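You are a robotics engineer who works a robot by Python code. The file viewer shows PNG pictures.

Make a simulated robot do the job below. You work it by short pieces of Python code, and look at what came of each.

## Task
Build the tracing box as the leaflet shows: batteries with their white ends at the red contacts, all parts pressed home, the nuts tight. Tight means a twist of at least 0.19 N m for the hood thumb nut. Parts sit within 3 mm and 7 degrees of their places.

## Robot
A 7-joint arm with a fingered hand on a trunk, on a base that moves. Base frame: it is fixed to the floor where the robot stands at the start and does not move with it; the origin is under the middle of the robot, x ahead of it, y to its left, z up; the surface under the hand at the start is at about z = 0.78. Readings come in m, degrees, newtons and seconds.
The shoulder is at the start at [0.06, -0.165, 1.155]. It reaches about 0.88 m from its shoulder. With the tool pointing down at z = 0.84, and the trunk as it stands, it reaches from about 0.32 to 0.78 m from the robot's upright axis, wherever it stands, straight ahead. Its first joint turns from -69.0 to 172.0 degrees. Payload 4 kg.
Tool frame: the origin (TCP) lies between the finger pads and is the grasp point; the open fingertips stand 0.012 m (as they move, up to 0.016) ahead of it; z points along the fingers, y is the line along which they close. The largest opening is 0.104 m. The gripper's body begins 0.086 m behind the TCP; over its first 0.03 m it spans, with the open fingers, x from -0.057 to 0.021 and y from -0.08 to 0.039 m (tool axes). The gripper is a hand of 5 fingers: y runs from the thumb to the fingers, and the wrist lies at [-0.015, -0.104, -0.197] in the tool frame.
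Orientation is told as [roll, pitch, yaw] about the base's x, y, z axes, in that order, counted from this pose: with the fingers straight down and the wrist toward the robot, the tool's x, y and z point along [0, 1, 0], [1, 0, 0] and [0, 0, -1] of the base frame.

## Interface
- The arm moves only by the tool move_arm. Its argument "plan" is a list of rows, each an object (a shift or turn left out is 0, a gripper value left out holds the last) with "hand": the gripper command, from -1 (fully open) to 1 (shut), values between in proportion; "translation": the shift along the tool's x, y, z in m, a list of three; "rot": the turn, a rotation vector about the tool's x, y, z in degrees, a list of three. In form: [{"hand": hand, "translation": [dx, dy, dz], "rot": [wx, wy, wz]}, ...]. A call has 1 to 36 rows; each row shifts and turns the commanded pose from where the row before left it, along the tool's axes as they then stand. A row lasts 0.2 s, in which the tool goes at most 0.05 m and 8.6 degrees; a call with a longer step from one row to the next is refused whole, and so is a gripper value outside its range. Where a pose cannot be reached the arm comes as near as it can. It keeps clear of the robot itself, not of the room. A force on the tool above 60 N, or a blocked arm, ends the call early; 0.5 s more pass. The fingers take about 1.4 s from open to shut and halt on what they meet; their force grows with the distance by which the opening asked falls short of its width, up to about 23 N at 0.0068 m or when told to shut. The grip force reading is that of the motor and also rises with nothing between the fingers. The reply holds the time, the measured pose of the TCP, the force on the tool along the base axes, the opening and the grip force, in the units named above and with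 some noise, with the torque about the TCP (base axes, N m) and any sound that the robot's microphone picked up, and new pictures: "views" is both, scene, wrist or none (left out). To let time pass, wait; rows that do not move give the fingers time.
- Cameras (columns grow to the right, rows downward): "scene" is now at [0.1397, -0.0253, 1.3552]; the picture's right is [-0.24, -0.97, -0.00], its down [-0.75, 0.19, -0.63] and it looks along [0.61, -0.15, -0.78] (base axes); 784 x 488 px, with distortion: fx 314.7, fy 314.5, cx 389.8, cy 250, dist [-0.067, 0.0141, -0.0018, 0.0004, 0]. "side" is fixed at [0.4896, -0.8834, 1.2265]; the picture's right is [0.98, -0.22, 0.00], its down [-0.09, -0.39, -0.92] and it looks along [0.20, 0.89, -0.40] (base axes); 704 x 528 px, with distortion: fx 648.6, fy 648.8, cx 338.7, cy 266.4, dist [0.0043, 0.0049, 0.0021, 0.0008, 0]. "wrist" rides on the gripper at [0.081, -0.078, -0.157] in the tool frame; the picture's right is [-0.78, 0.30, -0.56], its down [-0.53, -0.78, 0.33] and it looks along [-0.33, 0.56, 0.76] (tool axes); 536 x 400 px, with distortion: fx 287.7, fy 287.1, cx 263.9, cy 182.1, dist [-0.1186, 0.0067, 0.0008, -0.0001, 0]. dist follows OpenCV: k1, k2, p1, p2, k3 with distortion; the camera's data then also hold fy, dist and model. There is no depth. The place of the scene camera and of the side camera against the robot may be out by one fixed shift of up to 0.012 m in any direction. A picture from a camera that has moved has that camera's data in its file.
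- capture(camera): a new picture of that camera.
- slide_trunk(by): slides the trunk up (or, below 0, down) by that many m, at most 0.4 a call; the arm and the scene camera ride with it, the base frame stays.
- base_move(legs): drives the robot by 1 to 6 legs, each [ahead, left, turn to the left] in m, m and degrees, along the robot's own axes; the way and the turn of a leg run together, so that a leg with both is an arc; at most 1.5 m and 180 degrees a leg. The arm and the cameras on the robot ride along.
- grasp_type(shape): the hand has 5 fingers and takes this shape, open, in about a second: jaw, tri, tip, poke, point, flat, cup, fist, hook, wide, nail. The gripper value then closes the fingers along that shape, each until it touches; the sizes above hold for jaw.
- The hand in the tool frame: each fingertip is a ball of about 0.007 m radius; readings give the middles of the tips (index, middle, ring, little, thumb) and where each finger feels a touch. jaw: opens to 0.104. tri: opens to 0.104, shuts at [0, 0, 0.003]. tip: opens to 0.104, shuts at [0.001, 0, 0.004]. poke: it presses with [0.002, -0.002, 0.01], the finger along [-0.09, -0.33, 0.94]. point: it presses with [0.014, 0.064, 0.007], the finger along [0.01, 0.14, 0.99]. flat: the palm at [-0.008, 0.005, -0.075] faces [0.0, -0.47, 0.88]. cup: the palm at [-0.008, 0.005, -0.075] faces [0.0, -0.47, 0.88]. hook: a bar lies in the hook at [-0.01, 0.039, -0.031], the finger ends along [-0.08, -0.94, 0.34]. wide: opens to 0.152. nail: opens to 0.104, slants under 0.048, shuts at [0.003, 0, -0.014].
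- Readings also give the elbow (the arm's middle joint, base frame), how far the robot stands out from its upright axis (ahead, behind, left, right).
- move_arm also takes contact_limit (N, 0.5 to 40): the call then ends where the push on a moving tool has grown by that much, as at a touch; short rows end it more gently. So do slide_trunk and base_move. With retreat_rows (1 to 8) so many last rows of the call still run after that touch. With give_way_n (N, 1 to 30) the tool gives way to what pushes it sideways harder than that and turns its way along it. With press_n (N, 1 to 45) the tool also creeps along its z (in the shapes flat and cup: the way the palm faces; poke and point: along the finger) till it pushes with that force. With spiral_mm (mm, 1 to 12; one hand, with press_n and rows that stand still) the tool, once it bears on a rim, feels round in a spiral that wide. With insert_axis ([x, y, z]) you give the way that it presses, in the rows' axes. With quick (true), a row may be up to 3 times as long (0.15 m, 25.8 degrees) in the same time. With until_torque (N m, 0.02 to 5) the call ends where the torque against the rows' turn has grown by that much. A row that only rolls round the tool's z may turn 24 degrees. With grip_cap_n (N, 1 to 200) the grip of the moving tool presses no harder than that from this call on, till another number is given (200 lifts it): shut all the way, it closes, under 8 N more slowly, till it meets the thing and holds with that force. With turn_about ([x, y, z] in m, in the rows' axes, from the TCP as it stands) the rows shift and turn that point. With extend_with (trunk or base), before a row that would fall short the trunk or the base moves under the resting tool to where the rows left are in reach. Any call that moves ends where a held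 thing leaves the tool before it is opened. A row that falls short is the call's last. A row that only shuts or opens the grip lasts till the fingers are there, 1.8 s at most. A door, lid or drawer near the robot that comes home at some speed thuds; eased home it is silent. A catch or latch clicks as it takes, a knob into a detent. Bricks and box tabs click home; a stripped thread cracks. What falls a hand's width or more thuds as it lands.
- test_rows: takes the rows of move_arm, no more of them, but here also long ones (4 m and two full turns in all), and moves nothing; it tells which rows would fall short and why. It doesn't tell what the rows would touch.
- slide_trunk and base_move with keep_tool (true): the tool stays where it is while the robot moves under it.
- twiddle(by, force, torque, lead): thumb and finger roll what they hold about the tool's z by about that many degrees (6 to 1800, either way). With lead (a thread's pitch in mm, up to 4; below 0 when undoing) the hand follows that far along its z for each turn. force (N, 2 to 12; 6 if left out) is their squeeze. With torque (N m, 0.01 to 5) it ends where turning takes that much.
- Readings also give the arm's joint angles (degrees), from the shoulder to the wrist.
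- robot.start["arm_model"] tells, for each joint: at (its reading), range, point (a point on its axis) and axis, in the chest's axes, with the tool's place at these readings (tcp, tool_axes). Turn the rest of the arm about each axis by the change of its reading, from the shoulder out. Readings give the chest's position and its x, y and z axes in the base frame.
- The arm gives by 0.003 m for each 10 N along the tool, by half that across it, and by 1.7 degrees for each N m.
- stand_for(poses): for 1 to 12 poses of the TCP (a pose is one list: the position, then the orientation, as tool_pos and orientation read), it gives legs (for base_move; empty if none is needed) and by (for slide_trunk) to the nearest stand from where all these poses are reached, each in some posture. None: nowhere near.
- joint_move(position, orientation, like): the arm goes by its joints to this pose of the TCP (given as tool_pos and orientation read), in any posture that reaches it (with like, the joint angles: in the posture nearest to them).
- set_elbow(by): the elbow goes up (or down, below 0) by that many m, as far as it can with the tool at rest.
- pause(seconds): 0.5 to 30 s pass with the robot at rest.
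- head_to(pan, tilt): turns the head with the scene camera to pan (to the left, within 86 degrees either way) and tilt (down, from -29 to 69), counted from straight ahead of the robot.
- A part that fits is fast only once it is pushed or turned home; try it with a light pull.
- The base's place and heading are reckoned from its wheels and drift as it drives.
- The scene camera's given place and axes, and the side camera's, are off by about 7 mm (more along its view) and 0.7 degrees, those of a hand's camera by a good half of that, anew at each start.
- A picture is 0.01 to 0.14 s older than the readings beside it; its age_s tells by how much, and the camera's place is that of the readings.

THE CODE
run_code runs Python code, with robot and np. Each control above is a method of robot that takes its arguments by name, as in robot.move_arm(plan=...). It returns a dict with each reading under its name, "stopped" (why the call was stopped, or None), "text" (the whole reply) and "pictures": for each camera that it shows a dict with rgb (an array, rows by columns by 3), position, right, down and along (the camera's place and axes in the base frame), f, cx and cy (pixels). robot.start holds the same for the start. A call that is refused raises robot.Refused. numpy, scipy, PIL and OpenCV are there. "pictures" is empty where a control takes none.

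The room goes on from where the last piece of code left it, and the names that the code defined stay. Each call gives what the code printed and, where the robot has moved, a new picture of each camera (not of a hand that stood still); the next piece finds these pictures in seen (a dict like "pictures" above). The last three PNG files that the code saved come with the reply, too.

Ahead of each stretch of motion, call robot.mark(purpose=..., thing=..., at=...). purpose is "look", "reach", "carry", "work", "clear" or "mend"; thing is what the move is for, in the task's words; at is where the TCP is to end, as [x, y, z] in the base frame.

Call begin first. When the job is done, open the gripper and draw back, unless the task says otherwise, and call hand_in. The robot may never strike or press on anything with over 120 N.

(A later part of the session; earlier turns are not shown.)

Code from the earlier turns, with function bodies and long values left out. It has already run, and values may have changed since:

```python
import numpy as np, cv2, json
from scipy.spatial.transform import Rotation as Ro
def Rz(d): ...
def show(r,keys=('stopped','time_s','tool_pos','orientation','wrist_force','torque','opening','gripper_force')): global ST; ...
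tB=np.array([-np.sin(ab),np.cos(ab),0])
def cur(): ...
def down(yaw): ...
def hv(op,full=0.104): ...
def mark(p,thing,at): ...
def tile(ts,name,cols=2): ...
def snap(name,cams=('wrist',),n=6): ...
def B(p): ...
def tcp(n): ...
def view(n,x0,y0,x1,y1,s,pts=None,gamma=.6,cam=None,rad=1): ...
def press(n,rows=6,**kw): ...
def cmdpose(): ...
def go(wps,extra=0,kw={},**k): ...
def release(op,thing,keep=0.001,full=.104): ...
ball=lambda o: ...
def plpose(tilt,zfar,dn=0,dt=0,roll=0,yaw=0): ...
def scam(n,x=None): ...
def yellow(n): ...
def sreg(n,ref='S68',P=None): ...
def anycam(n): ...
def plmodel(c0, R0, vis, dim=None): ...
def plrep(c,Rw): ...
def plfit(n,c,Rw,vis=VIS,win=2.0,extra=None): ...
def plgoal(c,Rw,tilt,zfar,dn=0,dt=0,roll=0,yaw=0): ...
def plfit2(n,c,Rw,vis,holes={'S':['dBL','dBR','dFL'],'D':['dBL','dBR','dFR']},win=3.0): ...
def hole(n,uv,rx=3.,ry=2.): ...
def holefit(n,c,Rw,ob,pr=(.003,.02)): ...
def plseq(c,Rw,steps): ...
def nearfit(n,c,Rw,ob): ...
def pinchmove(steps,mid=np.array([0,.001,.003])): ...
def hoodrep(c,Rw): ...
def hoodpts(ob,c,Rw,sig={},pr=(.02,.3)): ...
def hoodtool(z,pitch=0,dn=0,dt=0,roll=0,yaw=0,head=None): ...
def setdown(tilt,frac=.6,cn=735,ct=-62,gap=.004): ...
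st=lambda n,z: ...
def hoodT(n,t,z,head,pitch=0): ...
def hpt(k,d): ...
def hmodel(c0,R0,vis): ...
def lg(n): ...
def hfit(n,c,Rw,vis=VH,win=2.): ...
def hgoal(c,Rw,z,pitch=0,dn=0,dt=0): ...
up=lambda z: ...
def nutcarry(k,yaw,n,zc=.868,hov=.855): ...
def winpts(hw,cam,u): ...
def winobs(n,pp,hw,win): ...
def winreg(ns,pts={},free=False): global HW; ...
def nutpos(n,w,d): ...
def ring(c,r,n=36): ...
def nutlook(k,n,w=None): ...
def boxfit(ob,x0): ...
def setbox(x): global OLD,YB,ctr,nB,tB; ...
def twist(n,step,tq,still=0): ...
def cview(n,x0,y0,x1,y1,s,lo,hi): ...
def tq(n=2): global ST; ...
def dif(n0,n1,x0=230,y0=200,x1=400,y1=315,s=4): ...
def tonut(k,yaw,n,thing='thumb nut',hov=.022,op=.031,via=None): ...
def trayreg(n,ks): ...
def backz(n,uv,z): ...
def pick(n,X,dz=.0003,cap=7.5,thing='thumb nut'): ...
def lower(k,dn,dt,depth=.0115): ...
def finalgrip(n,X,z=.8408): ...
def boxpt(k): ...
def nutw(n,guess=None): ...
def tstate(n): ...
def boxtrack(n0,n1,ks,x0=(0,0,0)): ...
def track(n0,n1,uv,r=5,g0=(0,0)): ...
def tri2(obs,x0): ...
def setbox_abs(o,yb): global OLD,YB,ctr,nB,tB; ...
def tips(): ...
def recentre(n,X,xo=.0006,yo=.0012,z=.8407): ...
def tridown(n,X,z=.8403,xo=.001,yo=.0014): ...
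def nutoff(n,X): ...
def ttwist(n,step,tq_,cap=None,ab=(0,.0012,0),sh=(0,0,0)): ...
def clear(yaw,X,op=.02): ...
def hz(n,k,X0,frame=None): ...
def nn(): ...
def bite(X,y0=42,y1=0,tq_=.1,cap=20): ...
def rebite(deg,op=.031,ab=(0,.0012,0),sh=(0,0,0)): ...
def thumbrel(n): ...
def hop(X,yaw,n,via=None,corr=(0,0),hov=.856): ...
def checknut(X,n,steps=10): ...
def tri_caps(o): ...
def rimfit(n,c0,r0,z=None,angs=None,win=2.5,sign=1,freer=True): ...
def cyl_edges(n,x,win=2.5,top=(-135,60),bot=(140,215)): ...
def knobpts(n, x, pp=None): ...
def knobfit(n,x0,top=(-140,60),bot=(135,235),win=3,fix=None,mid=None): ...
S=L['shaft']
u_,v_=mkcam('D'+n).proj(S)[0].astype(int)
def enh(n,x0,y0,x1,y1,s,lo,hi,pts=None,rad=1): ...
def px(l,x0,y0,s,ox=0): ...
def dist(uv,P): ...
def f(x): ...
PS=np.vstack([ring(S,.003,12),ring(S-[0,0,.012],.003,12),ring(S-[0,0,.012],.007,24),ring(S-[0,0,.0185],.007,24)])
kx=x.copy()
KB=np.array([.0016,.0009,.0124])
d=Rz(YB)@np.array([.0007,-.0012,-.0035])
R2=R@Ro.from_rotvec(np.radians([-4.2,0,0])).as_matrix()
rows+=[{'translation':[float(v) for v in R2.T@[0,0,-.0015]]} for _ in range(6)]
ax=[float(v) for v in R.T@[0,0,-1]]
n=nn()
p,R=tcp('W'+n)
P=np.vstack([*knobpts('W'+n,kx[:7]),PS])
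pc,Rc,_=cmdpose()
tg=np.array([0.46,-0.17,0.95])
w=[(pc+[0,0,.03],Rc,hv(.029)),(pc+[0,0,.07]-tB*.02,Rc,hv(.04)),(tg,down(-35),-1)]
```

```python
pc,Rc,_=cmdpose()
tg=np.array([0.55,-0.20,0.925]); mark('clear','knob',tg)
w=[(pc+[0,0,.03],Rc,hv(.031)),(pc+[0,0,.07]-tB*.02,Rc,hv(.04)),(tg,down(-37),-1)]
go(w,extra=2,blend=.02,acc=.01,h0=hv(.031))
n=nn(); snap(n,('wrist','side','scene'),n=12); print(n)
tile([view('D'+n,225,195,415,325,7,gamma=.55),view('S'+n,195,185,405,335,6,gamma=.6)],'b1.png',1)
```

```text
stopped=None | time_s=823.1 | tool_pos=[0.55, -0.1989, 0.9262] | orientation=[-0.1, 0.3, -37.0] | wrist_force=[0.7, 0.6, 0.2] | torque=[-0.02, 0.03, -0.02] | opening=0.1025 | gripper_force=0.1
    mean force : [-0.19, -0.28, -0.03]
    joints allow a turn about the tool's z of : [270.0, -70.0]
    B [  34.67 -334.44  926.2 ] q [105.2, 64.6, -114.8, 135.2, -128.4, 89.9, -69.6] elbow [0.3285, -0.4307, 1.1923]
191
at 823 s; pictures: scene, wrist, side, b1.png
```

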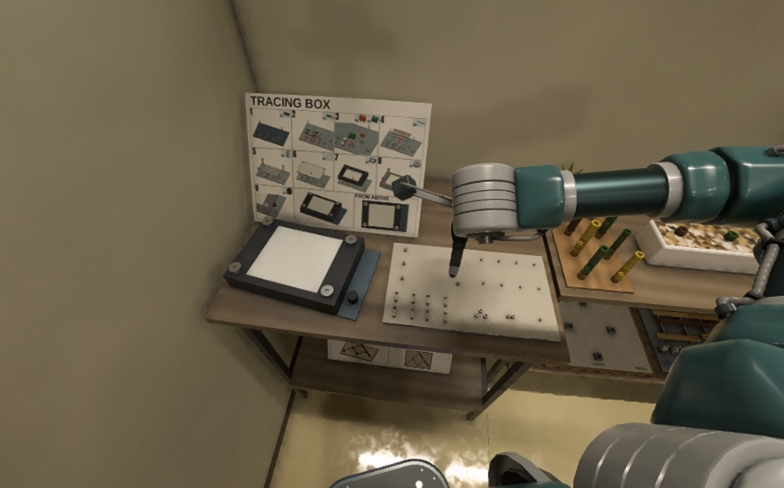

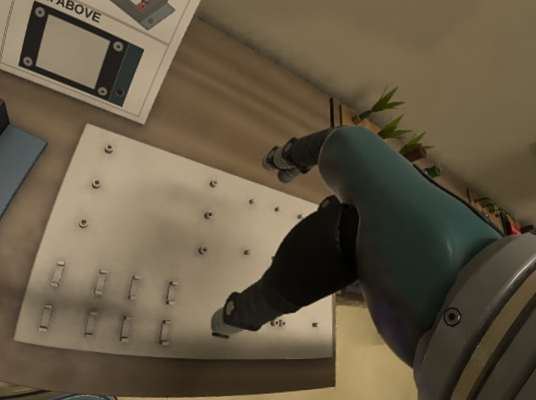

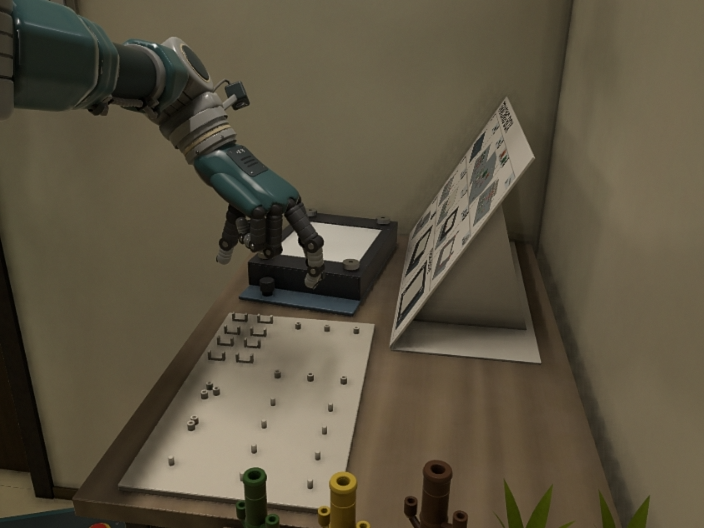

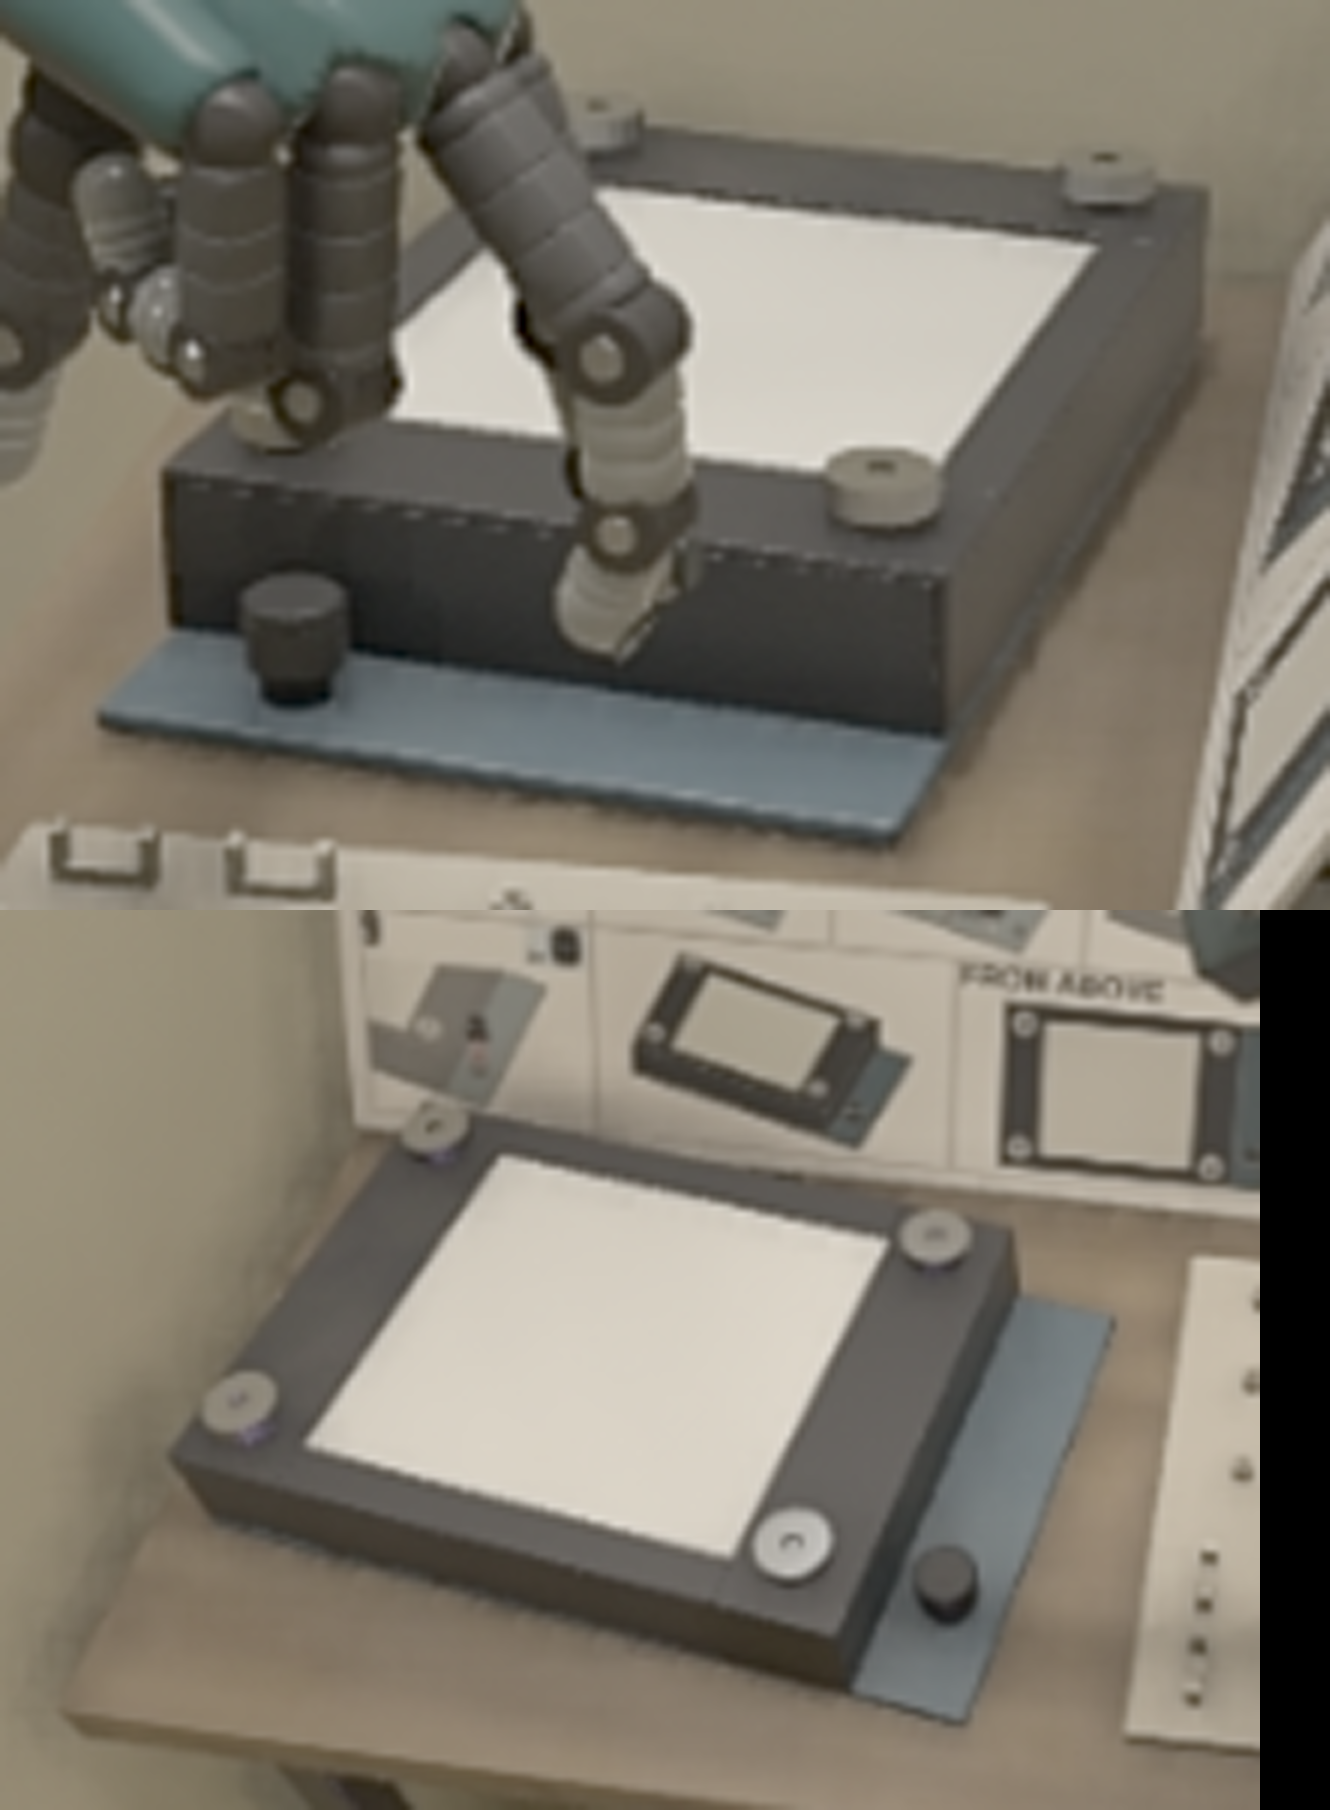

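Request:
hand_in()

```text
Handed in.
```

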